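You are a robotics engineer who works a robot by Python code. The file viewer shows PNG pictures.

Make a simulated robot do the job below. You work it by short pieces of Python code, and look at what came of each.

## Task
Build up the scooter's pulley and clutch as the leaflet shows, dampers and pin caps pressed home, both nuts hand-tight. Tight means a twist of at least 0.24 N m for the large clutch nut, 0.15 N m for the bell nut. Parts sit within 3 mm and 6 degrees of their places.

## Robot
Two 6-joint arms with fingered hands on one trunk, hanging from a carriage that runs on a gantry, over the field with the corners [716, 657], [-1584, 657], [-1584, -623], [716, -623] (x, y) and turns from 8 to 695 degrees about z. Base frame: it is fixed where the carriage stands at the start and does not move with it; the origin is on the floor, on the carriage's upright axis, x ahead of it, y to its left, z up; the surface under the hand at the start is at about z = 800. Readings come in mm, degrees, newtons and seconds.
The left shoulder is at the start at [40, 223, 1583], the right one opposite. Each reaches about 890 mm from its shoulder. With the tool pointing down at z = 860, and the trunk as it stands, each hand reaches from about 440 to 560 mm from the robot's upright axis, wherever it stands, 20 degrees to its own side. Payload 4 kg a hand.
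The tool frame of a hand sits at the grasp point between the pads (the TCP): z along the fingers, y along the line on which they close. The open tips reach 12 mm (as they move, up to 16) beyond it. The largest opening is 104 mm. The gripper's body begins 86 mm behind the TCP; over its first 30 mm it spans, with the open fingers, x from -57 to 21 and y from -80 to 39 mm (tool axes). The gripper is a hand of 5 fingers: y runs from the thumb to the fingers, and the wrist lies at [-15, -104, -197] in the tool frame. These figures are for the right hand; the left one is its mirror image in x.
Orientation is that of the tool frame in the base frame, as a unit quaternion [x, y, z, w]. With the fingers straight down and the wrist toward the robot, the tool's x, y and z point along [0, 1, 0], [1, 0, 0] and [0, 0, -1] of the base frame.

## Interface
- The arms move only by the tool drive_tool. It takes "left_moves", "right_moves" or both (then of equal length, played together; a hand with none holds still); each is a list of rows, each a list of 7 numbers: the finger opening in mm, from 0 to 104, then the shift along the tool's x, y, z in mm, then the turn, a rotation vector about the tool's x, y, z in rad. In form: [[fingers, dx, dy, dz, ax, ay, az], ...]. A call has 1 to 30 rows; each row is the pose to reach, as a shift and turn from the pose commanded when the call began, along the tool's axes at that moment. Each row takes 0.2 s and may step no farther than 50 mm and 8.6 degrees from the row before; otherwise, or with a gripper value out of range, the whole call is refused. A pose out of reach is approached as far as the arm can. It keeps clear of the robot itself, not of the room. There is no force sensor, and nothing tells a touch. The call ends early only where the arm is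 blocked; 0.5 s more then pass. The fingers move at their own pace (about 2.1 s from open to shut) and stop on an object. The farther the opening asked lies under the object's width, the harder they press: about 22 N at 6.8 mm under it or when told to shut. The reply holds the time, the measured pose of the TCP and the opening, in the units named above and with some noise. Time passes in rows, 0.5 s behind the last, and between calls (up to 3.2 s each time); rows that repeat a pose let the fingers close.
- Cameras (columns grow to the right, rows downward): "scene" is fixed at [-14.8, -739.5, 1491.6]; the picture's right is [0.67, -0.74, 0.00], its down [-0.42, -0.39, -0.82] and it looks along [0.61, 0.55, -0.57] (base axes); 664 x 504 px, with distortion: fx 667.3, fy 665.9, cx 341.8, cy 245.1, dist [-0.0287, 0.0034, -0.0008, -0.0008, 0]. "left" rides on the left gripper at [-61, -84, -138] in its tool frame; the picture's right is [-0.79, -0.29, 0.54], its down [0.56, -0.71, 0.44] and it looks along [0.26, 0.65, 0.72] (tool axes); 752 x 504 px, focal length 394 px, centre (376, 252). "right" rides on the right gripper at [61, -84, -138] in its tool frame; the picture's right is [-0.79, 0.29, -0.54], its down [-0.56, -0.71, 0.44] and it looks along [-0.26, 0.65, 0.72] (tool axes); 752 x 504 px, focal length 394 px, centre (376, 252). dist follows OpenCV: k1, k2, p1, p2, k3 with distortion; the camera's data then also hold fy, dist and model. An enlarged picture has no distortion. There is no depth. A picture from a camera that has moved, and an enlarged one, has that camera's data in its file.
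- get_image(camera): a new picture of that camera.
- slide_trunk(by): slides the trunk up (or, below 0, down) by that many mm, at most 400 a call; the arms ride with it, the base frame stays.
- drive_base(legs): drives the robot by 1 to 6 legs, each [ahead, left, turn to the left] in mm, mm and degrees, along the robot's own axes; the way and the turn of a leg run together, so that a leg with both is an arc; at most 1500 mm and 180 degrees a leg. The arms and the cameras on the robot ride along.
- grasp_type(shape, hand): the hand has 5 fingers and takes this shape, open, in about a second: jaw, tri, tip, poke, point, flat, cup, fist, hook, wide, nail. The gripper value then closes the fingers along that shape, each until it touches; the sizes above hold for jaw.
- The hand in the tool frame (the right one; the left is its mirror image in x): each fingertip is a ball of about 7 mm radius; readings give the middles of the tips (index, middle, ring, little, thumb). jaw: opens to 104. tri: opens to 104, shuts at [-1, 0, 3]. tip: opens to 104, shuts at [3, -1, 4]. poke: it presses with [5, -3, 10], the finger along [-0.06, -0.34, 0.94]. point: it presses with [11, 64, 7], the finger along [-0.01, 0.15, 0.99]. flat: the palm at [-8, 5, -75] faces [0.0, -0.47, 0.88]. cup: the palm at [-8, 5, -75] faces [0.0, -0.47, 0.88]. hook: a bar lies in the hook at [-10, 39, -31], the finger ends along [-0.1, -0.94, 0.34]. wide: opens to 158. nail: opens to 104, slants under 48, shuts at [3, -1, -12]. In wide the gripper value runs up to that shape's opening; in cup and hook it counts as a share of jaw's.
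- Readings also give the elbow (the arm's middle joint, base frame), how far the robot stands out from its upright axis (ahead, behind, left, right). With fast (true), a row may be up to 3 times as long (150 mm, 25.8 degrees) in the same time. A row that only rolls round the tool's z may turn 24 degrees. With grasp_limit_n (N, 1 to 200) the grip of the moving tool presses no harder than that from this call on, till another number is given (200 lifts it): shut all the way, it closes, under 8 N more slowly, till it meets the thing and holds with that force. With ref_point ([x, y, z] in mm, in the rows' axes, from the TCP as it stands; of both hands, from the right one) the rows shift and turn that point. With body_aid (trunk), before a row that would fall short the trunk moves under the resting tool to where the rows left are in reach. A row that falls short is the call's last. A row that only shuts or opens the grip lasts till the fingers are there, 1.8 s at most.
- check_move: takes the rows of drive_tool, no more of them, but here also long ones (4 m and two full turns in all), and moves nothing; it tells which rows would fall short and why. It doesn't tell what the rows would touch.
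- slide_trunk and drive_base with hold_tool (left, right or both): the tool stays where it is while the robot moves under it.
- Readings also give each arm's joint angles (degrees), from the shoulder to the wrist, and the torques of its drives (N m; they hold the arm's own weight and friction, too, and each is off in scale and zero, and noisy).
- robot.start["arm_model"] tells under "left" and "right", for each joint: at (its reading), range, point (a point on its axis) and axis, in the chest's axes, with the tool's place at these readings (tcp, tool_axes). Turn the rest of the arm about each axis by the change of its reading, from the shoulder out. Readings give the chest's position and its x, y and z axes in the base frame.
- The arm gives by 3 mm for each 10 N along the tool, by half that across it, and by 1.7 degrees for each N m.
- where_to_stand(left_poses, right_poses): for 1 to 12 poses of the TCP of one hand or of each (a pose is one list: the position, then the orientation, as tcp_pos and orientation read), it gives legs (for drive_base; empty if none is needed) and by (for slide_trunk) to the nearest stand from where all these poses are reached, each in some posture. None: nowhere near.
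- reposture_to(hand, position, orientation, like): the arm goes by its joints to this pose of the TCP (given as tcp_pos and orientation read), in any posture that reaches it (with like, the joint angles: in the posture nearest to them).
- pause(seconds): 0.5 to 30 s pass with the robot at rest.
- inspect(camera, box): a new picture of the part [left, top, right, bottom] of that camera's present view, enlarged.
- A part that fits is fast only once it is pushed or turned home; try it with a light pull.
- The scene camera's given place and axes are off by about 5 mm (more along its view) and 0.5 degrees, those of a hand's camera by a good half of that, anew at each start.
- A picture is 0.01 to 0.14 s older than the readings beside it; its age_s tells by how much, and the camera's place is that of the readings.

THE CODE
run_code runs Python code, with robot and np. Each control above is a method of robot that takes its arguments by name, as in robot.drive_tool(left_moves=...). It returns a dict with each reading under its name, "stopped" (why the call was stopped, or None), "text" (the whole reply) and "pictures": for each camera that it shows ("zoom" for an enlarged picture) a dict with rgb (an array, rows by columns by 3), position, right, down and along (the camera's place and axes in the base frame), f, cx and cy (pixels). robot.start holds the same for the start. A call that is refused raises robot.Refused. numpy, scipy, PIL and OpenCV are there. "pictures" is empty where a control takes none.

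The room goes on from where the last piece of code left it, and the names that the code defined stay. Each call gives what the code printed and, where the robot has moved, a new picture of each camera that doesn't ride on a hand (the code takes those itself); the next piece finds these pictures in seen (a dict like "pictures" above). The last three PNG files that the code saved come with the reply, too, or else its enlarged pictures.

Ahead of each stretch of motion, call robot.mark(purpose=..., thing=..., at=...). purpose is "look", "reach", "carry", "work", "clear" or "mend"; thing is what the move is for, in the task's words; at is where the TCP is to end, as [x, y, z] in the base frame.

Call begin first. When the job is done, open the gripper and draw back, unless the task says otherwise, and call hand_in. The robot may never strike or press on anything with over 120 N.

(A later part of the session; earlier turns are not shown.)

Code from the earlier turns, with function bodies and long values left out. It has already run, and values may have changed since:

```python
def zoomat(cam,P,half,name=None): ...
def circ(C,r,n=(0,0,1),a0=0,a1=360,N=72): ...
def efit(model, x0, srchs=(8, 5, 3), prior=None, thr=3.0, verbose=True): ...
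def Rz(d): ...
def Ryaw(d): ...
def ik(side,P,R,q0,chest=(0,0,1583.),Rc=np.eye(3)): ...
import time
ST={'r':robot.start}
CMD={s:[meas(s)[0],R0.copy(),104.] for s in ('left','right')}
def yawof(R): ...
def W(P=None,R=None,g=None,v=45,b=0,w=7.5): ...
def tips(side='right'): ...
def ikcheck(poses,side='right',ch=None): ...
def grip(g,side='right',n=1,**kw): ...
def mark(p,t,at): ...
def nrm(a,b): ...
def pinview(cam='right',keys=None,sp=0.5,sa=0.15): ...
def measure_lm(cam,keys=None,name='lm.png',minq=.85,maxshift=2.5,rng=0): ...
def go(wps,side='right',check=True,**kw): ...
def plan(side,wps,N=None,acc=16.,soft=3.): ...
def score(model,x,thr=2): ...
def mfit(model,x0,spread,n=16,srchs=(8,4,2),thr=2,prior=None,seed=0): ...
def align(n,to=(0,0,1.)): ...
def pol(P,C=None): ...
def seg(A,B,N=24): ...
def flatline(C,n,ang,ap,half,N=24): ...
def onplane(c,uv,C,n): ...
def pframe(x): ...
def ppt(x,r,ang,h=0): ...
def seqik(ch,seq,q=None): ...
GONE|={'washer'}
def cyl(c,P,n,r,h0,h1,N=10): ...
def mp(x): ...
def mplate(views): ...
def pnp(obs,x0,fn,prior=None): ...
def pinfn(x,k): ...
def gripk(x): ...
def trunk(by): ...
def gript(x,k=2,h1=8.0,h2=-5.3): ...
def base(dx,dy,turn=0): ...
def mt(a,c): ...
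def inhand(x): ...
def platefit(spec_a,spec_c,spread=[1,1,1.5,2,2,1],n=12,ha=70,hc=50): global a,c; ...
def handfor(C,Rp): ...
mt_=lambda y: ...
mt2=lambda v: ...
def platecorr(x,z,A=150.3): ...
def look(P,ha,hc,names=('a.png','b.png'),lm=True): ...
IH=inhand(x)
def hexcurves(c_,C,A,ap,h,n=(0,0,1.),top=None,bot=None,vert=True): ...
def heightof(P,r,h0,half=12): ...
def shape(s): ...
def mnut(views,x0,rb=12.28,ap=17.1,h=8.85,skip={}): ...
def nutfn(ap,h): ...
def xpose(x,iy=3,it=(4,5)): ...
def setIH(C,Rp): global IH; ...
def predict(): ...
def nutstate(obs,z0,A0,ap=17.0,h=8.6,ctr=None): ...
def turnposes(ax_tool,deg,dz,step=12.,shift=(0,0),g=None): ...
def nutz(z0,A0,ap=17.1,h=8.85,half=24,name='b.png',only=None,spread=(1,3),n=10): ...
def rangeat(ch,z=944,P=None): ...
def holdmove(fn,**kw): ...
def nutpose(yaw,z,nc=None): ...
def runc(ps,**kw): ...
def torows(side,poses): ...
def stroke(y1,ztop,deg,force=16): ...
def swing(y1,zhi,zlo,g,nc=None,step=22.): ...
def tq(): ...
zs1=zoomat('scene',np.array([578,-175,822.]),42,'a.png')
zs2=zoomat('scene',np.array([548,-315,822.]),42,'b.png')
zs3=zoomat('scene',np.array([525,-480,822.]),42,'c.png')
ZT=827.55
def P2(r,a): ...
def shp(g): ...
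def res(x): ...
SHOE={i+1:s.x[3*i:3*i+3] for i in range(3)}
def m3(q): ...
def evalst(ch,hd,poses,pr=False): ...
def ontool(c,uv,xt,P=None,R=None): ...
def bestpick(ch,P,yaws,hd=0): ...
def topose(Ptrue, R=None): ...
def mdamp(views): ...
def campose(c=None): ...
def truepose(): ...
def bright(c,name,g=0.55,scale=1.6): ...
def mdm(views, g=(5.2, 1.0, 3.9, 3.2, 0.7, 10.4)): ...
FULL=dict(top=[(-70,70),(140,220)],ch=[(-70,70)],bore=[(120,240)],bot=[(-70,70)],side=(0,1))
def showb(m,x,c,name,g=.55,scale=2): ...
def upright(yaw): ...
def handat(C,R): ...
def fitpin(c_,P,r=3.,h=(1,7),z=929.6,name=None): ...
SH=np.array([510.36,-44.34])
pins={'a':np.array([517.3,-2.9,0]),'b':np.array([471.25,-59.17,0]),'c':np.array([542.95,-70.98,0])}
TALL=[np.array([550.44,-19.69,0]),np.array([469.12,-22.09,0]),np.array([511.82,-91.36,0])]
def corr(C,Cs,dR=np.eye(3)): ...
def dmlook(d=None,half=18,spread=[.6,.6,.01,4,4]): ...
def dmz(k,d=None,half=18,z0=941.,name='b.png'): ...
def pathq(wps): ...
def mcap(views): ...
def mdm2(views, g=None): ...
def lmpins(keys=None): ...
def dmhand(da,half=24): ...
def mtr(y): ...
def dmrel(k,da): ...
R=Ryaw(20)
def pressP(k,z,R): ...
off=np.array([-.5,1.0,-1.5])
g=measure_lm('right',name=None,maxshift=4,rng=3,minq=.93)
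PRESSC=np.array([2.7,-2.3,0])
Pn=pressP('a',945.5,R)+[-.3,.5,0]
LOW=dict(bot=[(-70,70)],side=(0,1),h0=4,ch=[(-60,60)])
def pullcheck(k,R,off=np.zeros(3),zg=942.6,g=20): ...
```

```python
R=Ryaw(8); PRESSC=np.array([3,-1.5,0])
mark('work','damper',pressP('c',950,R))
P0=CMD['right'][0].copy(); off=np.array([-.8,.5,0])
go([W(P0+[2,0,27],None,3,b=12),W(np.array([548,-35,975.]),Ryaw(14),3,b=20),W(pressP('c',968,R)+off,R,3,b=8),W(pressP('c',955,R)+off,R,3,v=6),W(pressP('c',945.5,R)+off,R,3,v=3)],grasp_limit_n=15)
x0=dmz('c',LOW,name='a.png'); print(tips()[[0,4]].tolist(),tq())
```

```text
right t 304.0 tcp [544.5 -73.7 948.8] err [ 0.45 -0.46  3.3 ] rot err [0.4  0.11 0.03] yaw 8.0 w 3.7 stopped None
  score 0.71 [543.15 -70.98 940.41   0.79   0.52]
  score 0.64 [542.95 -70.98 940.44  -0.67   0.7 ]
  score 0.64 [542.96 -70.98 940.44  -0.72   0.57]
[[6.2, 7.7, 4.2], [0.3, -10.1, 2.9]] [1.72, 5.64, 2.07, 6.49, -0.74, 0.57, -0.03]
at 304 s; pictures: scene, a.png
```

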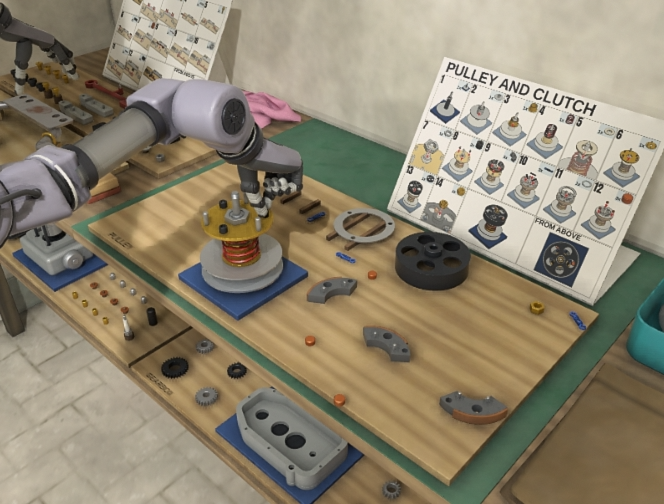

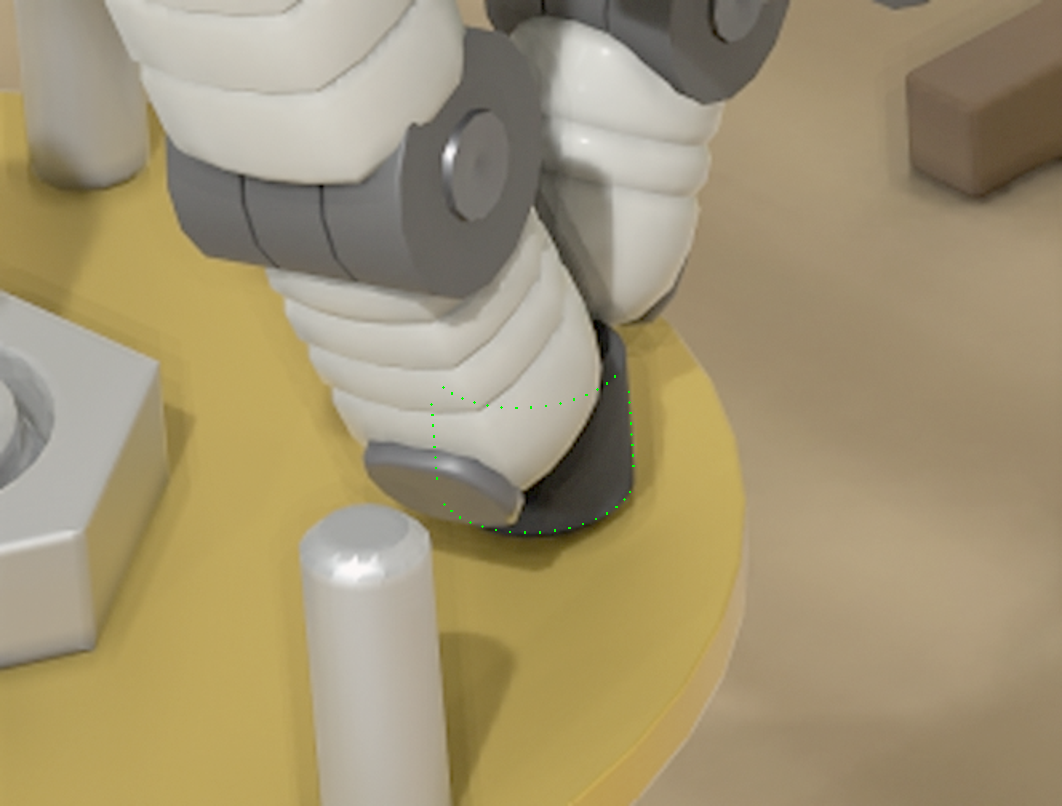

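```python
def pull2(k,R,off):
    Pg=pins[k]+[0,0,942.6]-R@np.array([2.2,-1,0])+off
    grip(19,quiet=True); go([W(Pg,R,19,v=4)],quiet=True); grip(0,grasp_limit_n=2.5); print(tips()[[0,4]].tolist())
    go([W(Pg+[0,0,5],R,0,v=2.5)]); print(tips()[[0,4]].tolist())
pull2('c',R,np.array([-.6,.5,-1.6]))
x0=dmz('c',dict(bot=[(0,70)],side=(0,),h0=4,ch=[(10,60)]),name='a.png')
```

```text
right t 306.9 tcp [544.5 -72.3 943. ] err [0.85 0.22 2.  ] rot err [0.24 0.1  0.03] yaw 8.0 w 7.4 stopped None
[[6.6, 10.3, 3.7], [0.8, -13.4, 2.6]]
right t 307.9 tcp [544.7 -74.4 947.2] err [ 1.05 -1.88  1.2 ] rot err [0.24 0.1  0.03] yaw 8.0 w 6.1 stopped None
[[6.5, 9.4, 4.5], [0.1, -11.0, 3.4]]
  score 0.73 [542.95 -70.98 939.89   3.44   5.37]
  score 0.73 [542.95 -70.99 939.94   3.03   4.76]
  score 0.72 [542.95 -70.98 940.54   3.22   5.05]
at 308 s; pictures: scene, a.png
```

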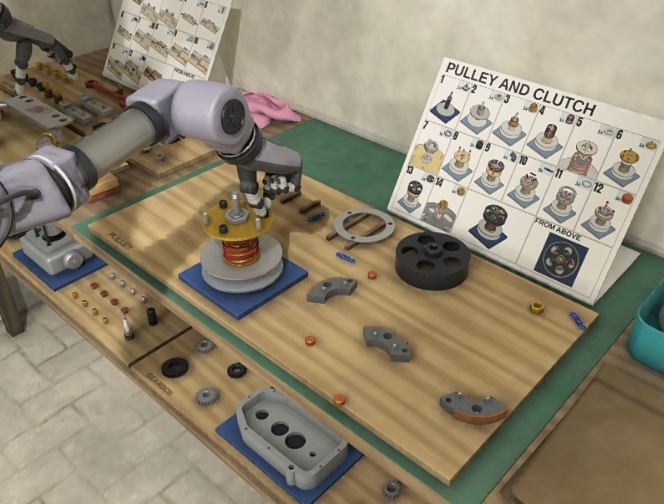

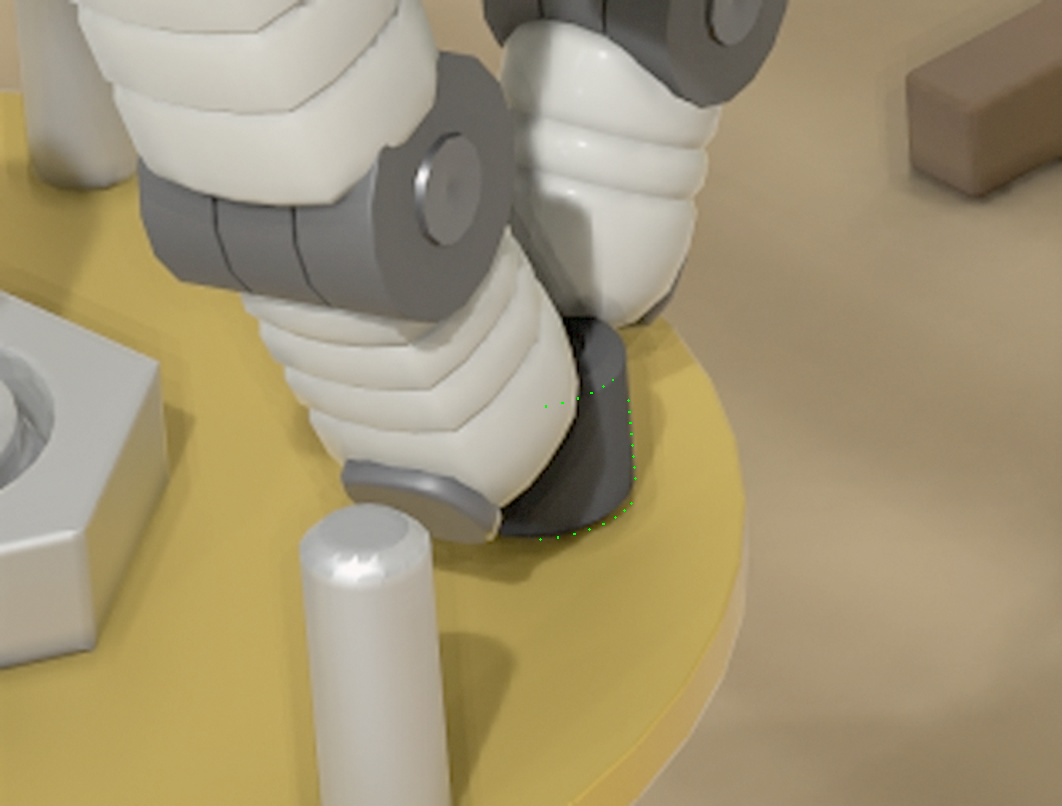

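```python
R=Ryaw(-20)
mark('work','damper',pressP('b',950,R))
P0=CMD['right'][0].copy(); off=np.array([-.5,.8,0])
wps=[W(P0+[0,-4,26],None,3,b=12),W(np.array([505,-98,975.]),Ryaw(-8),3,b=25),W(pressP('b',968,R)+off,R,3,b=8),W(pressP('b',955,R)+off,R,3,v=6),W(pressP('b',944.8,R)+off,R,3,v=3)]
print(ikcheck(plan('right',wps)))
go(wps,grasp_limit_n=15)
x0=dmz('b',LOW,name='a.png'); print(tips()[[0,4]].tolist(),tq())
```

```text
([18, 15, 14, 13, 11, 11, 11, 12, 13, 14, 14, 15, 15], array([-38.26,   3.97,   0.  , 128.9 , -12.86, -56.78,  27.22]))
right t 310.9 tcp [472.1 -62.7 948.4] err [ 0.97 -1.    3.6 ] rot err [ 0.38 -0.15  0.05] yaw -20.0 w 3.6 stopped None
  score 0.88 [471.39 -59.18 940.16  -0.05   0.01]
  score 0.88 [471.24 -59.38 940.32  -0.01   0.04]
  score 0.87 [471.41 -59.17 940.15   0.05   0.03]
[[5.9, 7.4, 3.6], [0.5, -9.6, 2.9]] [-2.35, 2.1, 2.37, 6.21, -0.66, 0.52, 0.02]
at 311 s; pictures: scene, a.png
```

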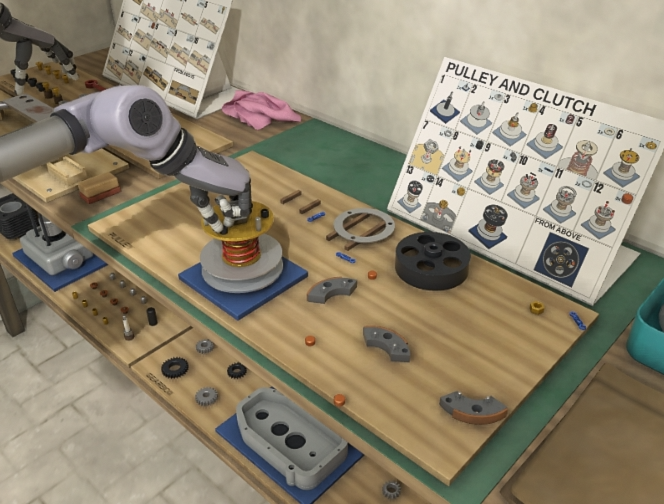

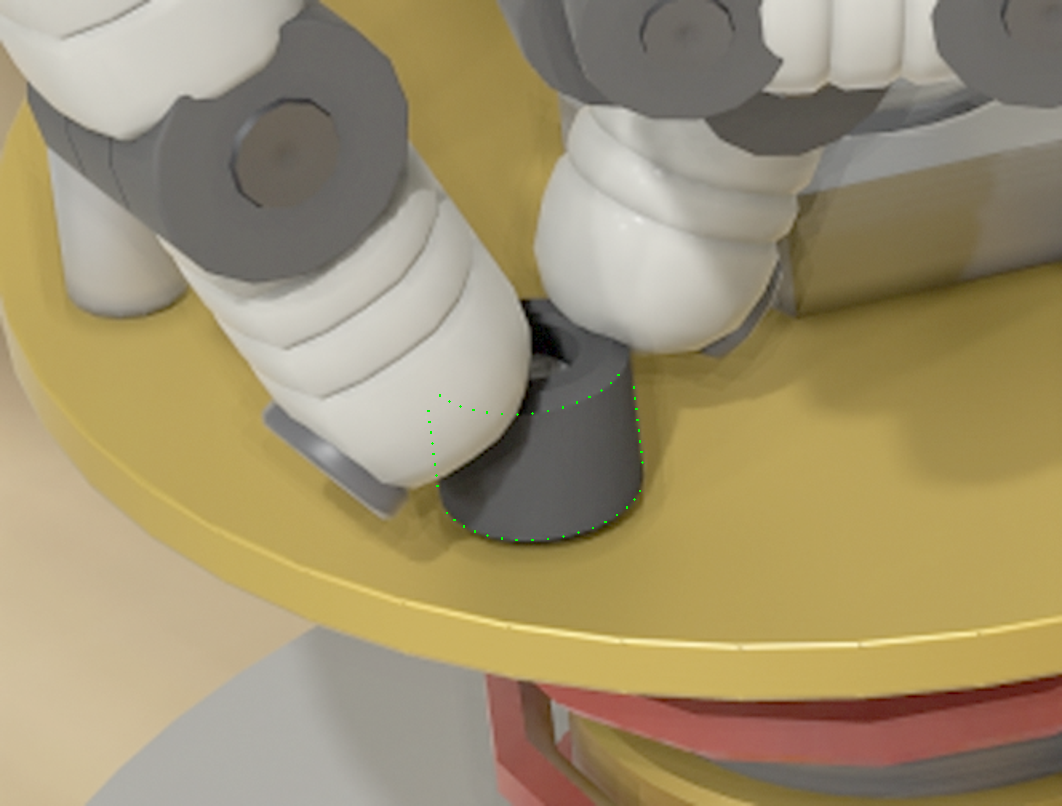

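```python
pull2('b',R,np.array([-.6,.8,-1.6]))
x0=dmz('b',dict(bot=[(-10,70)],side=(0,),h0=4,ch=[(10,60)]),name='a.png')
for i in (1,2,3):
    c=SHOE[i]; print('shoe',i,c,'grip at',np.r_[c[:2],0]+Rz(c[2])@P2(41.3,43),'yaw',c[2]+43)
for i,b in enumerate((31.7,151.7,271.7)): print('slot',i,np.r_[SH,0]+P2(41.3,b+43),(b+43+180)%360-180)
```

```text
right t 313.9 tcp [471.6 -61.4 941.7] err [ 0.76 -0.62  0.7 ] rot err [ 0.32 -0.06  0.05] yaw -20.0 w 6.2 stopped None
[[6.3, 10.3, 4.2], [-0.3, -11.5, 3.0]]
right t 314.8 tcp [471.2 -61.6 947.5] err [ 0.36 -0.82  1.5 ] rot err [ 0.32 -0.06  0.05] yaw -20.0 w 5.1 stopped None
[[5.8, 9.1, 4.5], [-1.9, -10.8, 3.2]]
  score 0.96 [471.46 -59.18 940.11  -0.07  -0.03]
  score 0.95 [471.47 -59.16 940.1   -0.11  -0.06]
  score 0.95 [471.46 -59.17 940.1   -0.09   0.05]
shoe 1 [ 567.03 -209.51   25.46] grip at [ 582.19 -171.1     0.  ] yaw 68.46338051597627
shoe 2 [ 508.74 -319.34  -41.77] grip at [ 550.03 -318.46    0.  ] yaw 1.2311175604990012
shoe 3 [ 555.65 -458.29  168.33] grip at [ 520.38 -479.76    0.  ] yaw 211.33068044490696
slot 0 [521.26  -4.5    0.  ] 74.69999999999999
slot 1 [470.41 -54.82   0.  ] -165.3
slot 2 [539.41 -73.7    0.  ] -45.30000000000001
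at 315 s; pictures: scene, a.png
```

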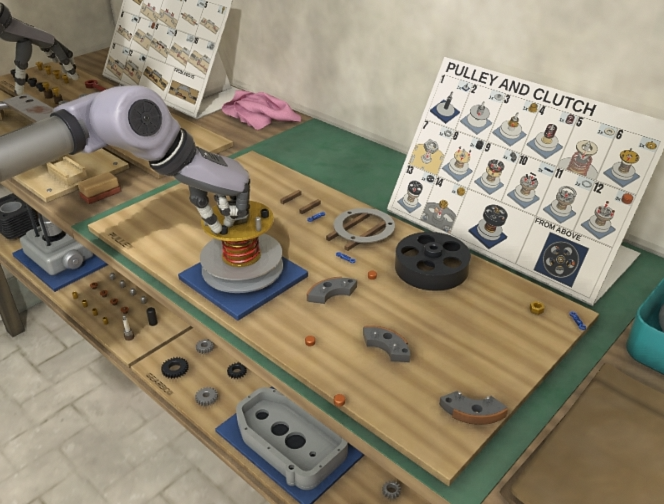

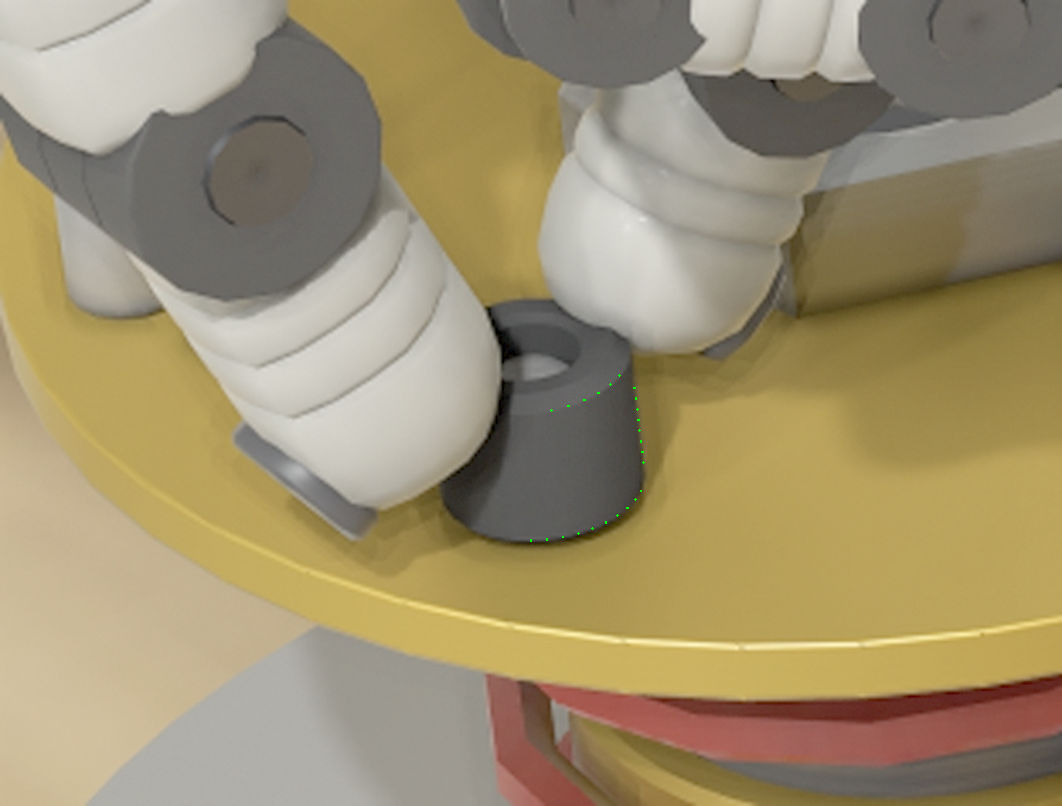

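```python
PICK={i:(np.r_[SHOE[i][:2],826.5]+Rz(SHOE[i][2])@P2(41.3,43),(SHOE[i][2]+43+180)%360-180) for i in (1,2,3)}
SLOT={i:(np.r_[SH,0]+P2(41.3,b+43),(b+43+180)%360-180) for i,b in enumerate((31.7,151.7,271.7))}
def evalst2(ch,seq,hd=0,q=None):
    # follows the yaw continuously from a neutral posture
    o=[]; qs=[]
    for P,y in seq:
        q=np.array([-10,15,0,80,0,-40,0.])
        for yy in np.linspace(0,y,1+int(abs(y)/50)+1)[1:]:
            q,e=ik('right',np.array(P,float),Ryaw(yy),q,np.array(ch,float),Rz(hd))
        o.append(round(m3(q)) if e<.5 else -round(e)-1); qs.append(np.round(q))
    return o,qs
ch=ST['r']['chest position']; print(ch)
for s_,k in ((2,2),(1,0),(3,1)):
    seq=[PICK[s_],(SLOT[k][0]+[0,0,950],SLOT[k][1]),(SLOT[k][0]+[0,0,995],SLOT[k][1])]
    print(s_,evalst2(ch,seq))
t0=time.time()
for s_,k in ((2,2),(1,0),(3,1)):
    seq=[PICK[s_],(SLOT[k][0]+[0,0,950],SLOT[k][1]),(SLOT[k][0]+[0,0,995],SLOT[k][1])]
    out=[]
    for bx in (120,200,280):
        for by in (180,255,330):
            for bz in (1440,1500):
                o,_=evalst2((bx,by,bz),seq); out.append((min(o),bx,by,bz,o))
    out.sort(key=lambda a:-a[0]); print(s_,out[:6])
print(time.time()-t0)
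```

```text
[205.1, 255.0, 1440.2]
2 ([24, -1, -1], [array([-16.,  44.,   0.,  76.,  63., -28., -23.]), array([-21.,  -4.,   0., 119., -29., -71.,  46.]), array([-19.,  -4.,   0., 126., -29., -79.,  41.])])
1 ([36, 21, 14], [array([  2.,  33.,   0.,  72.,  72., -73., -89.]), array([-16.,  27.,   0., 123.,  58., -84., -58.]), array([-17.,  33.,   0., 130.,  62., -84., -51.])])
3 ([-36, -66, -79], [array([ 32.,  34.,   0.,  11.,  -3., -64., 126.]), array([ -12.,  -13.,    0.,  108.,  -37., -115.,  151.]), array([ -13.,  -19.,    0.,  115.,  -48., -115.,  144.])])
2 [(19, 200, 330, 1440, [31, 19, 19]), (17, 280, 330, 1500, [17, 18, 22]), (10, 280, 330, 1440, [22, 19, 10]), (0, 120, 255, 1440, [33, 0, 0]), (0, 120, 255, 1500, [11, 1, 0]), (0, 200, 255, 1500, [25, 0, 0])]
1 [(23, 200, 255, 1500, [30, 23, 25]), (21, 200, 330, 1440, [32, 28, 21]), (20, 120, 255, 1440, [27, 22, 20]), (20, 280, 330, 1500, [27, 28, 20]), (15, 200, 255, 1440, [36, 22, 15]), (15, 280, 255, 1500, [36, 23, 15])]
3 [(-36, 280, 180, 1500, [-6, -20, -36]), (-47, 200, 180, 1500, [-35, -32, -47]), (-50, 280, 255, 1500, [-41, -33, -50]), (-66, 280, 255, 1440, [-10, -55, -66]), (-67, 280, 180, 1440, [28, -43, -67]), (-68, 120, 180, 1500, [-68, -35, -56])]
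19.74438786506653
at 315 s; pictures: none, as the robot has not moved
```

```python
t0=time.time()
k=1; seq=[(SLOT[k][0]+[0,0,949],SLOT[k][1]),(SLOT[k][0]+[-15,-5,972],SLOT[k][1])]
out=[]
for bx in (20,70,120,170):
    for by in (260,300,340,380):
        for bz in (1500,1540,1580):
            o,qs=evalst2((bx,by,bz),seq); out.append((min(o),bx,by,bz,o,qs[0].tolist()))
out.sort(key=lambda a:-a[0])
for a in out[:8]: print(a)
seq=[PICK[3],(PICK[3][0]+[0,0,60],PICK[3][1])]
out=[]
for bx in (70,140,210,280):
    for by in (-100,0,100):
        for bz in (1440,1500,1560):
            o,qs=evalst2((bx,by,bz),seq); out.append((min(o),bx,by,bz,o,qs[0].tolist()))
out.sort(key=lambda a:-a[0])
for a in out[:10]: print(a)
print(time.time()-t0)
```

```text
(7, 70, 340, 1580, [9, 7], [30.0, 6.0, 0.0, 33.0, -6.0, -99.0, 161.0])
(6, 70, 380, 1580, [6, 10], [34.0, 10.0, 0.0, 24.0, -5.0, -93.0, 159.0])
(5, 70, 300, 1580, [6, 5], [28.0, 3.0, 0.0, 38.0, -8.0, -102.0, 164.0])
(5, 120, 380, 1580, [11, 5], [18.0, 11.0, 0.0, 50.0, -2.0, -104.0, 159.0])
(3, 20, 300, 1540, [6, 3], [38.0, 3.0, 0.0, 28.0, -8.0, -102.0, 164.0])
(2, 70, 260, 1580, [2, 2], [26.0, -1.0, 0.0, 41.0, -10.0, -103.0, 167.0])
(2, 120, 340, 1580, [9, 2], [17.0, 7.0, 0.0, 54.0, -5.0, -106.0, 161.0])
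(2, 170, 380, 1580, [7, 2], [8.0, 13.0, 0.0, 65.0, 0.0, -108.0, 160.0])
(18, 280, 100, 1500, [27, 18], [5.0, 24.0, 0.0, 48.0, 1.0, -84.0, 140.0])
(16, 280, 0, 1560, [16, 18], [7.0, 13.0, 0.0, 40.0, -9.0, -78.0, 148.0])
(11, 210, 0, 1500, [16, 11], [12.0, 13.0, 0.0, 47.0, -9.0, -90.0, 145.0])
(9, 280, 0, 1500, [18, 9], [-2.0, 15.0, 0.0, 65.0, -5.0, -94.0, 146.0])
(8, 210, 100, 1440, [21, 8], [12.0, 25.0, 0.0, 52.0, -0.0, -94.0, 137.0])
(8, 280, 100, 1440, [18, 8], [-3.0, 29.0, 0.0, 69.0, 7.0, -97.0, 141.0])
(6, 70, -100, 1440, [6, 6], [37.0, 3.0, 0.0, 24.0, -17.0, -92.0, 151.0])
(6, 140, -100, 1500, [6, 6], [25.0, 3.0, 0.0, 32.0, -17.0, -89.0, 152.0])
(6, 210, -100, 1500, [6, 6], [8.0, 3.0, 0.0, 56.0, -16.0, -97.0, 150.0])
(6, 210, -100, 1560, [6, 6], [19.0, 3.0, 0.0, 27.0, -17.0, -79.0, 155.0])
29.60510230064392
at 315 s; pictures: none, as the robot has not moved
```

```python
SGd=dict(rb=41.8,ab=49.1,ri=27.,ro=53.5,ai0=-11.,ao0=-11.,ai1=95.5,ao1=95.5,rp=32.9,ap1=8.,ap2=74.3,hp=8.4,rl=56.,al0=16.,al1=94.,hl=.5,th=14.,Rb=6.8,Rv=4.23)
def shoecurves(g):
    arc=lambda r,a0,a1,z,N=24: np.array([P2(r,a)+[0,0,z] for a in np.linspace(a0,a1,N)])
    ln=lambda A,B,N=10: seg(A+(B-A)*.12,B+(A-B)*.12,N); dz=np.array([0,0,-g['th']])
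    ci0,co0,ci1,co1=P2(g['ri'],g['ai0']),P2(g['ro'],g['ao0']),P2(g['ri'],g['ai1']),P2(g['ro'],g['ao1'])
    D=dict(piv=circ(P2(47,0),g['Rv'],N=24),big=circ(P2(g['rb'],g['ab']),g['Rb'],N=30),
      e0=ln(ci0,co0),e1=ln(ci1,co1),e0b=ln(ci0+dz,co0+dz),e1b=ln(ci1+dz,co1+dz),
      vi0=ln(ci0,ci0+dz,6),vo0=ln(co0,co0+dz,6),vi1=ln(ci1,ci1+dz,6),vo1=ln(co1,co1+dz,6),
      o0=arc(g['ro'],g['ao0']+2,g['al0']-2,0,10),o0b=arc(g['ro'],g['ao0']+2,g['al0']-4,dz[2],10))
    for j,(a0,a1) in enumerate(((-8,22),(26,60),(64,92))):
        D['i%d'%j]=arc(g['ri'],a0,a1,0,10); D['i%db'%j]=arc(g['ri'],a0,a1,dz[2],10)
    for j,(a0,a1) in enumerate(((19,30),(32,60),(62,91))):
        D['l%d'%j]=arc(g['rl'],a0,a1,-g['hl'],12); D['l%db'%j]=arc(g['rl'],a0,a1,dz[2]+g['hl'],12); D['m%d'%j]=arc(g['ro'],a0,a1,0,12)
    return D
def shoeframe(x): return np.array(x[:3]),align((0,0,1.),nrm(x[4],x[5]))@Rz(x[3])
def mshoe(views,g=None):
    D=shoecurves(g or SGd); g=g or SGd
    def m(x):
        C,Rr=shoeframe(x); o=[]
        for c_,keys in views:
            for k in keys.split():
                if k in('p1','p2'): o+=cyl(c_,C+Rr@P2(g['rp'],g['a'+k]),Rr[:,2],2.,1.,g['hp']-1.5,N=6)
                else: o.append((c_,D[k]@Rr.T+C))
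        return o
    return m
V=[(zs1,'piv big e0 e1 e1b vi0 vi1 vo0 o0 i0 i1 i2 i0b i1b i2b l0 l1 l2 p1 p2 e0b'),(zs2,'piv big e0 e1 e0b e1b vi0 vi1 vo0 vo1 i0 i1 i2 i0b i1b i2b l0 l1 l2 p1 p2 o0'),(zs3,'piv big e0 e1 vo0 o0 o0b i1 l0b l1b l2b l1 l2 p1 p2')]
ks=list(SGd)
def mall(x):
    g=dict(zip(ks,x[9:])); o=[]
    for i,v in enumerate(V): o+=mshoe([v],g)(np.r_[x[3*i:3*i+2],ZT,x[3*i+2],0,0])
    return o
x=efit(mall,np.r_[SHOE[1],SHOE[2],SHOE[3],[SGd[k] for k in ks]],srchs=(8,5,3,2),thr=.7,prior=[5]*9+[2]*len(ks))
SGd=dict(zip(ks,x[9:])); print({k:round(v,2) for k,v in SGd.items()}); SHOE={i+1:x[3*i:3*i+3] for i in range(3)}
for c_,nm in ((zs1,'a.png'),(zs2,'b.png'),(zs3,'c.png')): showb(mall,x,c_,nm,g=.7,scale=1.3)
```

```text
[ 566.83 -209.88   25.93  508.63 -319.12  -41.98  555.8  -457.93  168.54   42.01   49.01   26.97   53.47  -11.04  -11.02   96.05   96.02   33.02
    8.05   74.01    8.4    56.17   16.01   94.      0.17   13.98    6.86    4.31] n 710 med 0.02
{'rb': np.float64(42.01), 'ab': np.float64(49.01), 'ri': np.float64(26.97), 'ro': np.float64(53.47), 'ai0': np.float64(-11.04), 'ao0': np.float64(-11.02), 'ai1': np.float64(96.05), 'ao1': np.float64(96.02), 'rp': np.float64(33.02), 'ap1': np.float64(8.05), 'ap2': np.float64(74.01), 'hp': np.float64(8.4), 'rl': np.float64(56.17), 'al0': np.float64(16.01), 'al1': np.float64(94.0), 'hl': np.float64(0.17), 'th': np.float64(13.98), 'Rb': np.float64(6.86), 'Rv': np.float64(4.31)}
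at 315 s; pictures: a.png, b.png, c.png
```

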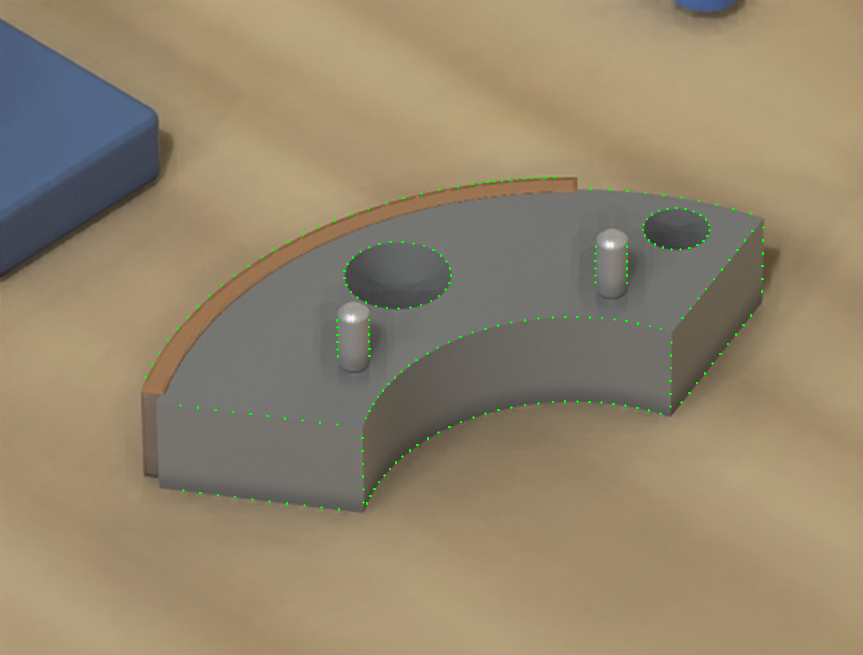

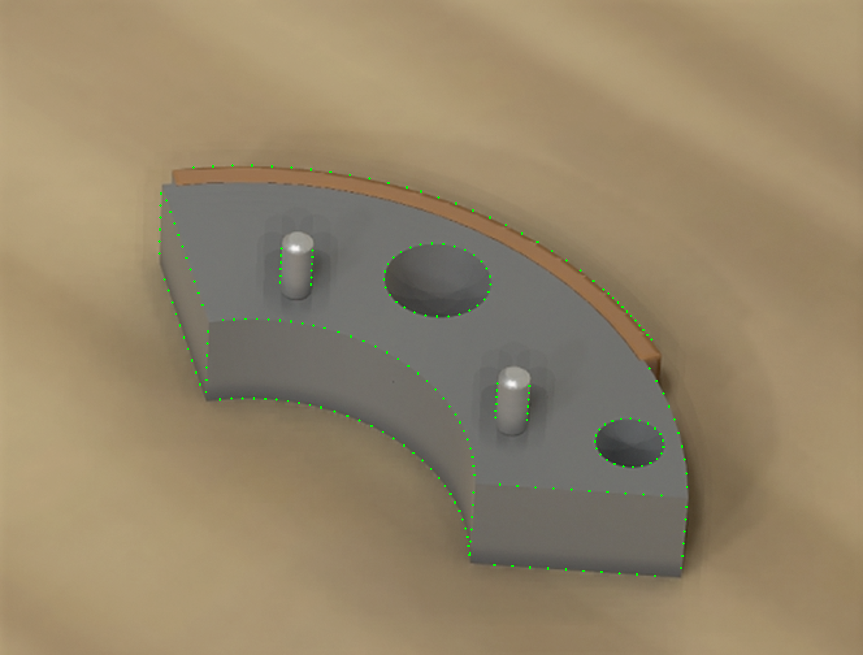

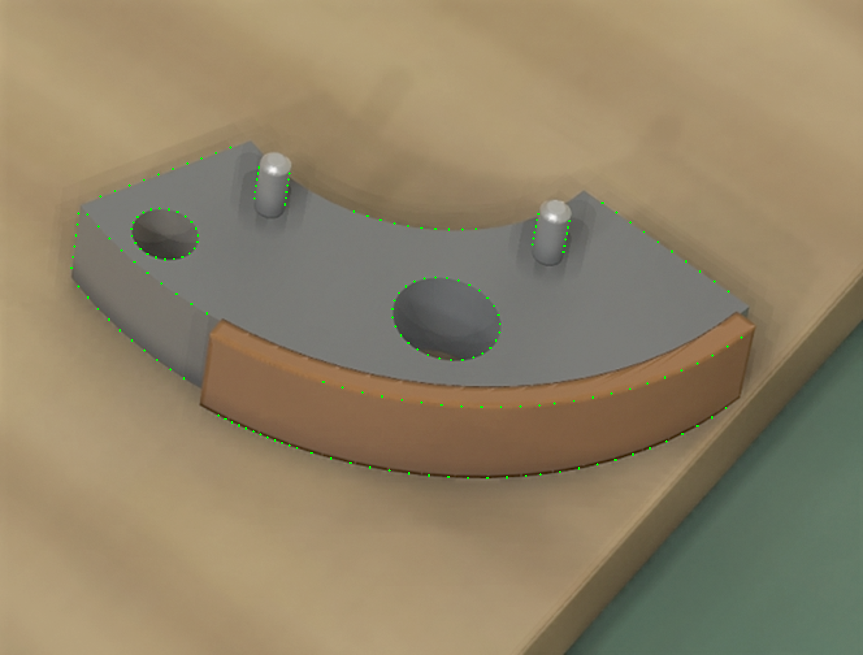

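```python
GA=43.3
def shoegrip(i,z):
    c=SHOE[i]; y=c[2]+GA; R=Ryaw(y); return np.r_[c[:2],z]+Rz(c[2])@P2(41.2,GA)-R@np.array([-1.,0,0]),R
Pg,R=shoegrip(2,826.8); mark('reach','shoe',Pg)
P0=CMD['right'][0].copy()
wps=[W(P0+[0,-3,28],None,6,b=14),W(np.array([520,-170,960.]),Ryaw(-12),30,b=60),W(Pg+[0,0,50],R,45)]
print(ikcheck(plan('right',wps)))
go(wps)
holdmove(robot.drive_base,legs=[[-4.,75.,0.]]); 
shape('tri')
za,zb=look(Pg,60,60); print(truepose()[0],CMD['right'][0])
for k in 'abc': print(k,dmz(k,FULL,name='c.png',z0=940.5))
```

```text
([13, 10, 13, 18, 25, 27, 31, 35, 38, 40, 41, 41], array([-24.54,  51.4 ,   0.  ,  87.18,  57.48, -26.86,  -7.5 ]))
right t 317.6 tcp [ 550.1 -318.6  878. ] err [ 0.3  -1.43  1.2 ] rot err [ 0.08  0.08 -0.35] yaw 1.0 w 43.0 stopped None
[199.4, 330.2, 1440.3] None
right t 320.0 tcp [ 550.2 -317.4  877.6] err [ 0.4  -0.23  0.8 ] rot err [ 0.16  0.   -0.35] yaw 1.0 w 43.4 stopped None
tri [[11.3, 58.8, 3.3], [-9.8, 53.4, 4.0], [-26.0, -6.3, -56.1], [-42.1, -9.4, -61.8], [0.5, -59.2, 2.2]] 93.9
view r163 3 [ 0.08  0.44 -0.18 -0.01  0.01  0.02] rms 0.017197829992825663
[ 548.65 -317.19  877.73] [ 549.8  -317.17  876.8 ]
  score 0.90 [517.29  -2.61 940.2   -0.06  -0.1 ]
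  score 0.89 [517.3   -2.59 940.18  -0.03  -0.02]
  score 0.89 [517.3   -2.6  940.2   -0.05  -0.08]
a [517.29  -2.61 940.2   -0.06  -0.1 ]
  score 0.86 [471.48 -59.16 940.09  -0.03  -0.09]
  score 0.86 [471.48 -59.17 940.09  -0.04  -0.09]
  score 0.86 [471.48 -59.17 940.1   -0.02  -0.09]
b [471.48 -59.16 940.09  -0.03  -0.09]
  score 0.87 [543.13 -70.99 940.45  -0.04  -0.04]
  score 0.87 [542.95 -71.2  940.62  -0.04  -0.06]
  score 0.87 [542.94 -71.21 940.62  -0.07  -0.07]
c [543.13 -70.99 940.45  -0.04  -0.04]
at 330 s; pictures: scene, a.png, b.png, c.png
```

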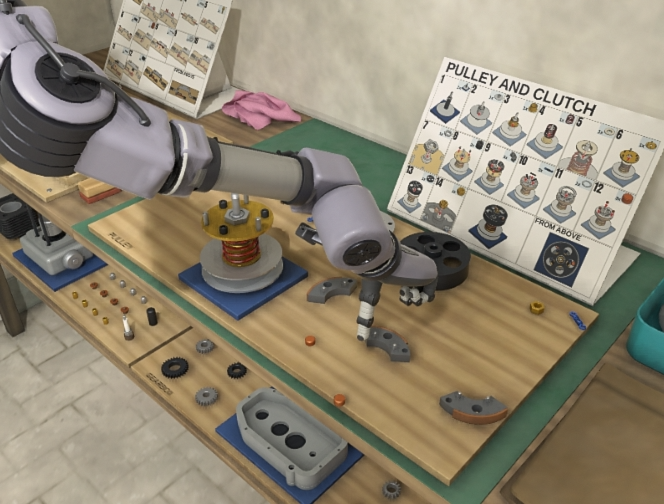

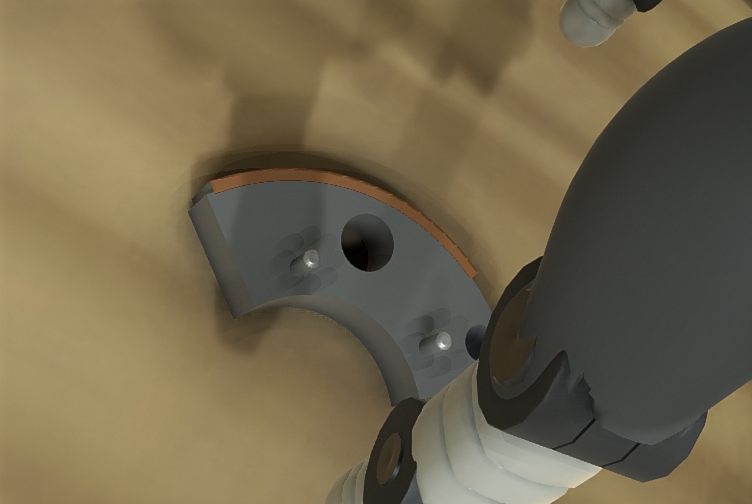

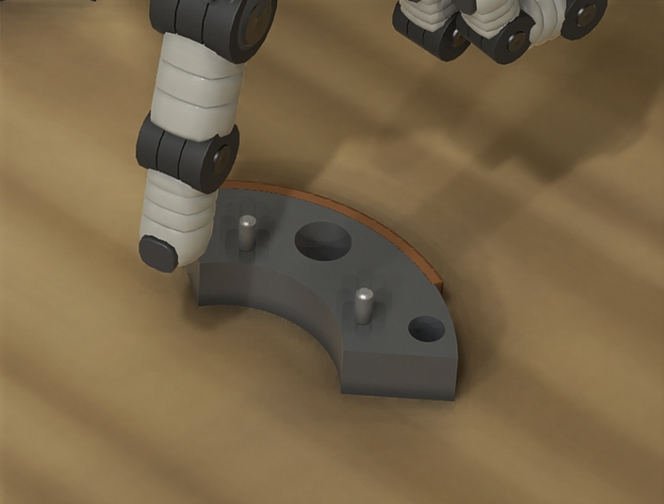

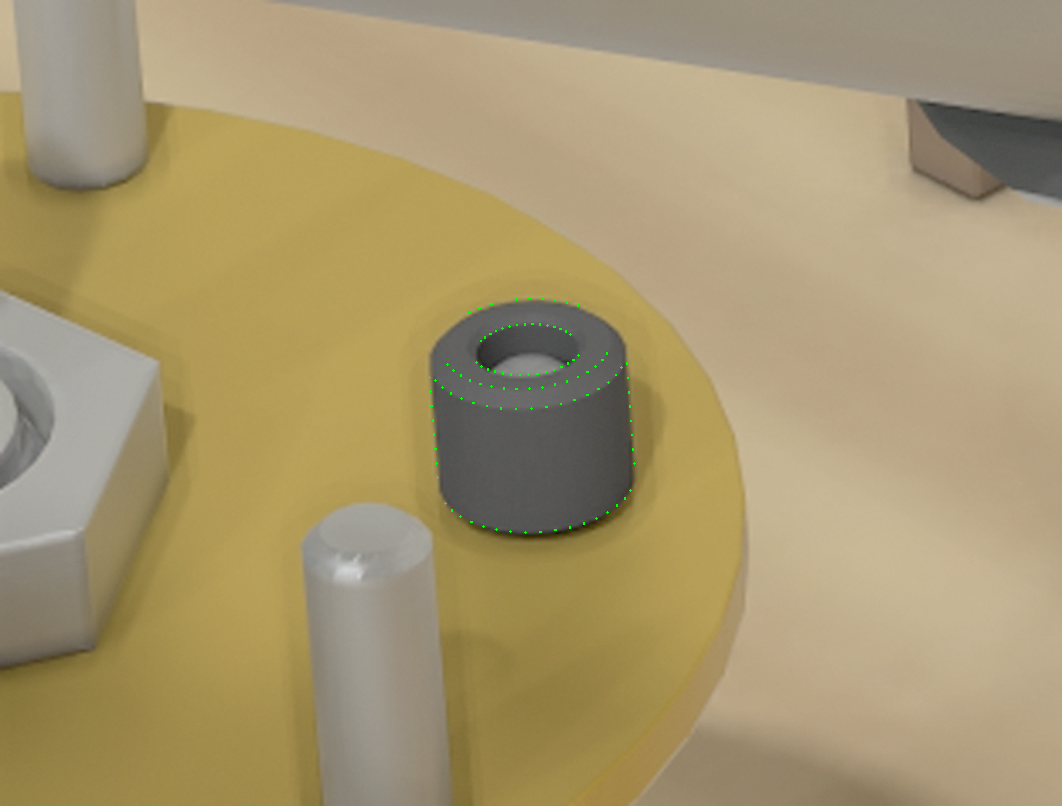

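```python
Pg,R=shoegrip(2,826.9); Pc=topose(Pg)
go([W(Pc+[0,0,22],R,48,b=8),W(Pc,R,42,v=8)])
za,zb=look(Pg,48,48); Pt,Rt=truepose(); print(Pt-Pg,tips()[[0,1,4]].tolist())
```

```text
right t 335.2 tcp [ 550.7 -320.1  828. ] err [-0.24 -2.94  2.04] rot err [ 0.16  0.   -0.35] yaw 1.0 w 40.7 stopped None
view r164 1 [ 1.   -0.04  0.46 -0.   -0.    0.  ] rms 0.01834188974958054
[ 0.7  -0.64  0.94] [[8.1, 28.6, 3.8], [-10.3, 29.3, 4.9], [-0.2, -29.2, 2.2]]
at 335 s; pictures: scene, a.png, b.png
```

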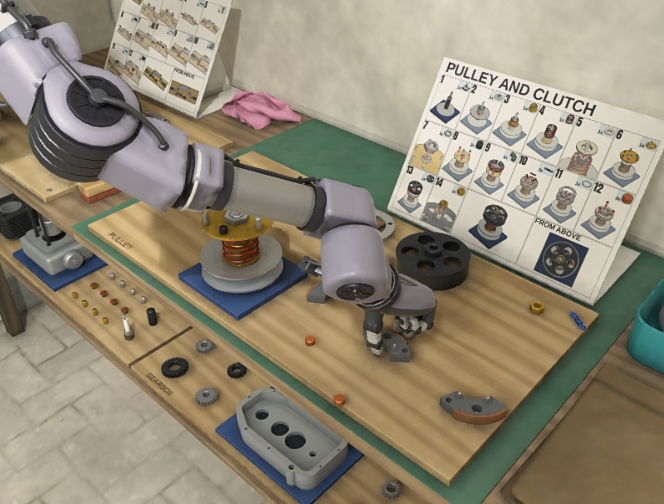

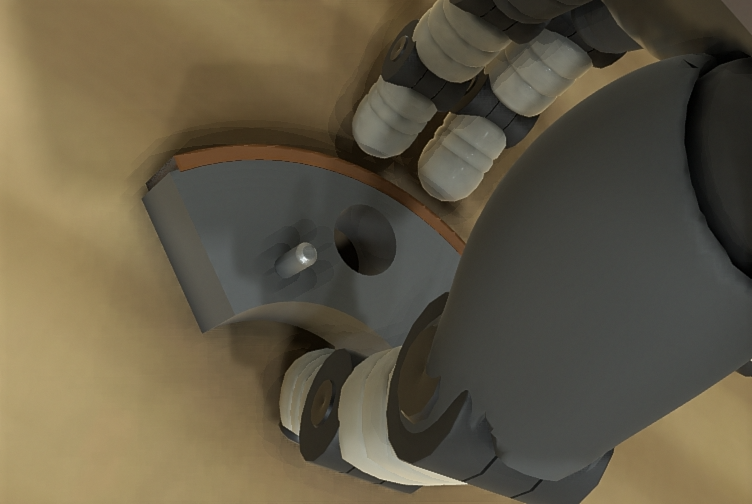

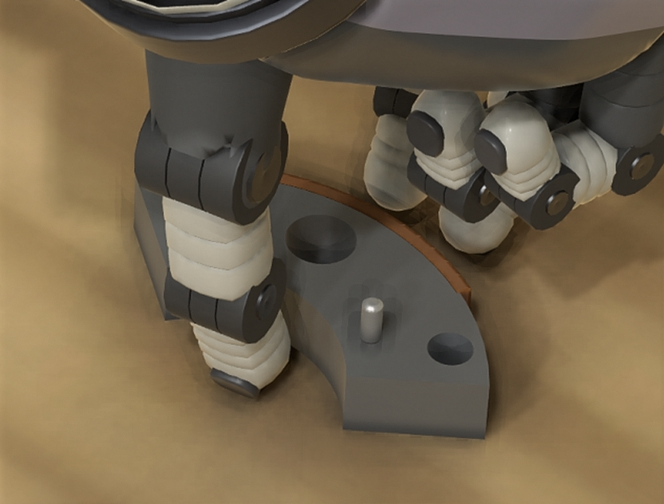

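```python
grip(0,grasp_limit_n=15); print(tips()[[0,1,4]].tolist())
GONE|={'sh2big','sh2piv'}
mark('carry','shoe',SLOT[2][0]+[0,0,950])
P0=CMD['right'][0].copy()
go([W(P0+[0,0,19],None,0,v=7)])
Pt=campose()[0]; za,zb=look(Pt,48,48); print(tips()[[0,1,4]].tolist())
HK='big e1 e1b vi1 i2 i2b l2 m2 p2'; 
x0=np.r_[SHOE[2][:2],ZT+truepose()[0][2]-827.8,SHOE[2][2],0,0]
m=mshoe([(za,HK),(zb,'piv e0 e0b vi0 vo0 o0 p1 i0 big')]); x=mfit(m,x0,[.6,.6,.8,1,2,2],n=16,thr=.7); showb(m,x,za,'a.png',g=.7,scale=1.3); showb(m,x,zb,'b.png',g=.7,scale=1.3)
```

```text
right t 336.7 tcp [ 550.8 -318.5  827.2] err [-0.14 -1.34  1.24] rot err [ 0.16  0.   -0.35] yaw 1.0 w 21.5 stopped None
[[6.8, 18.5, 4.2], [-9.3, 18.3, 4.2], [-0.2, -19.8, 3.6]]
right t 338.0 tcp [ 551.  -316.5  845.8] err [0.06 0.66 0.84] rot err [ 0.16  0.   -0.35] yaw 1.0 w 21.4 stopped None
view r166 1 [-0.01 -0.52 -0.31 -0.02  0.02 -0.02] rms 0.010650697572771924
[[6.8, 18.5, 4.2], [-9.3, 18.3, 4.2], [-0.2, -19.8, 3.6]]
  score 0.81 [ 508.59 -319.07  846.49  -41.52   -0.2     0.63]
  score 0.81 [ 508.59 -319.08  846.49  -41.52   -0.2     0.63]
  score 0.81 [ 508.59 -319.07  846.49  -41.52   -0.2     0.64]
at 338 s; pictures: scene, a.png, b.png
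```

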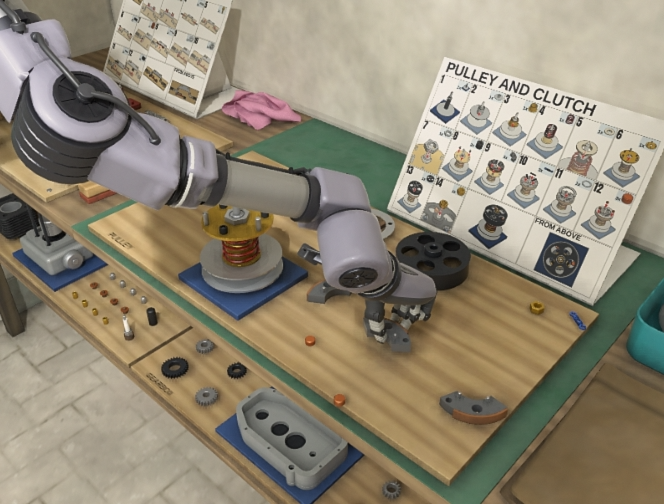

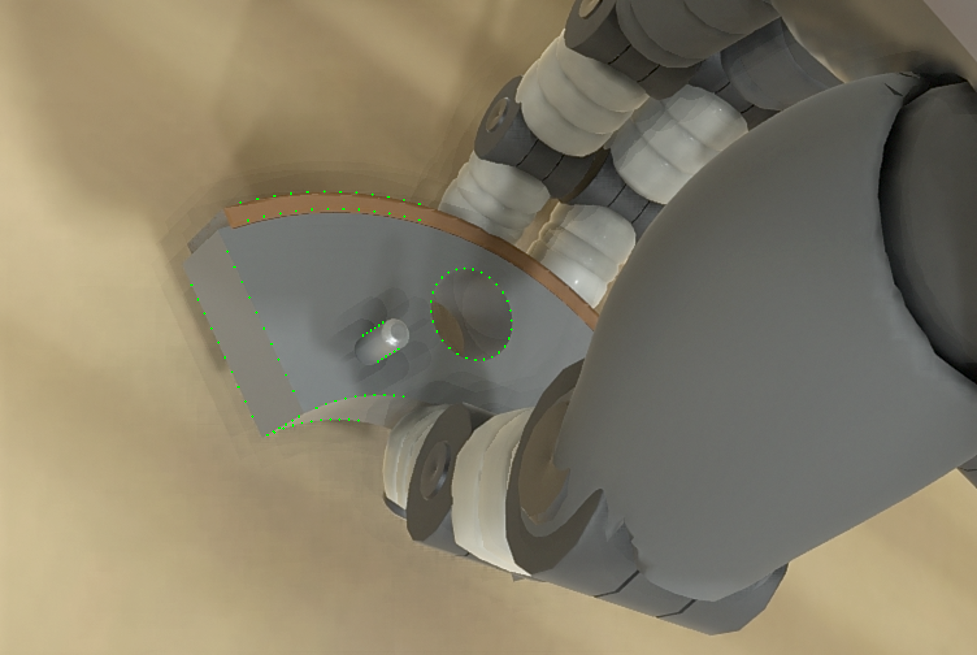

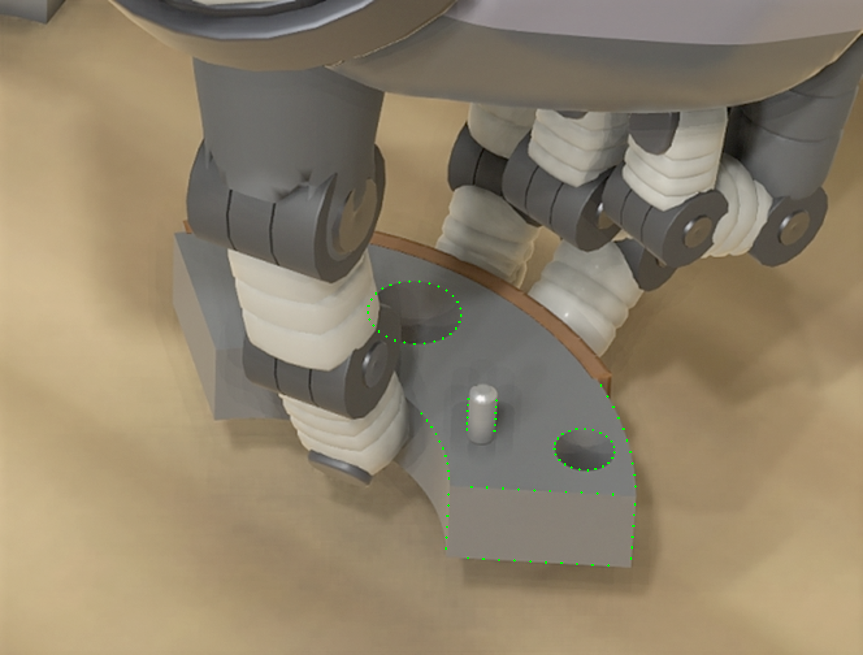

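```python
C,Rp=shoeframe(x); setIH(C,Rp); print(IH[0])
PCEN=np.array([510.44,-44.37]); SLA=[31.68,151.68,271.68]
def shoetarget(k,ztop):
    A=SLA[k]; return np.r_[TALL[k][:2],ztop]-P2(47,A),Rz(A)
Ct,Rt_=shoetarget(2,967.5); H1,R=handfor(Ct,Rt_); print(H1,yawof(R))
P0=CMD['right'][0].copy(); out=P2(1,SLA[2]+43)
wps=[W(P0+[0,25,50],None,0,b=35),W(H1+out*45+[-15,-25,20],R,0,b=35),W(H1+[0,0,14],R,0,b=9),W(H1,R,0,v=8)]
print(ikcheck(plan('right',wps))); go(wps)
def shoelook(sk,hk=HK,half=48,pin=True):
    if pin:
        g=measure_lm('right',name=None,maxshift=4,rng=3,minq=.93)
        if g: pinview(sp=.8,sa=.12)
        else: print('NOT PINNED')
    pr=predict(); Pt=truepose()[0]; za=zoomat('right',Pt-[0,0,6],half); zb=zoomat('scene',Pt-[0,0,10],half)
    m=mshoe([(za,hk)]+([(zb,sk)] if sk else [])); x=mfit(m,np.r_[pr[0],pr[1],pr[2],pr[3]],[.4,.4,.4,.5,.7,.7],n=8,thr=.7); print('pred',np.round(np.r_[pr[0],pr[1:]],2))
    showb(m,x,za,'a.png',g=.7,scale=1.3); showb(m,x,zb,'b.png',g=.7,scale=1.3); return x,za,zb
x,za,zb=shoelook('piv e0 vo0 o0 o0b p1 l0b l1b')
```

```text
[ -0.8  -41.44  -0.5 ]
[539.93 -73.5  966.82] -45.752642877793804
([57, 51, 43, 38, 34, 33, 34, 30, 27, 23, 22, 22, 23, 23, 24], array([-22.32,  17.64,   0.  , 120.44, -13.53, -75.16,  57.06]))
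right t 341.4 tcp [540.  -76.5 969.4] err [ 0.07 -3.    2.58] rot err [ 0.15 -0.21 -0.35] yaw -46.1 w 21.4 stopped None
view r167 9 [ 0.47 -1.57 -0.   -0.05  0.03 -0.  ] rms 0.038353222495951654
  score 0.80 [511.99 -44.65 969.04 -88.95   0.11  -0.23]
  score 0.80 [511.98 -44.65 969.06 -88.95   0.12  -0.25]
  score 0.80 [511.99 -44.65 969.05 -88.95   0.12  -0.24]
pred [512.07 -44.66 969.48 -88.72   0.03  -0.19]
at 341 s; pictures: scene, a.png, b.png
```

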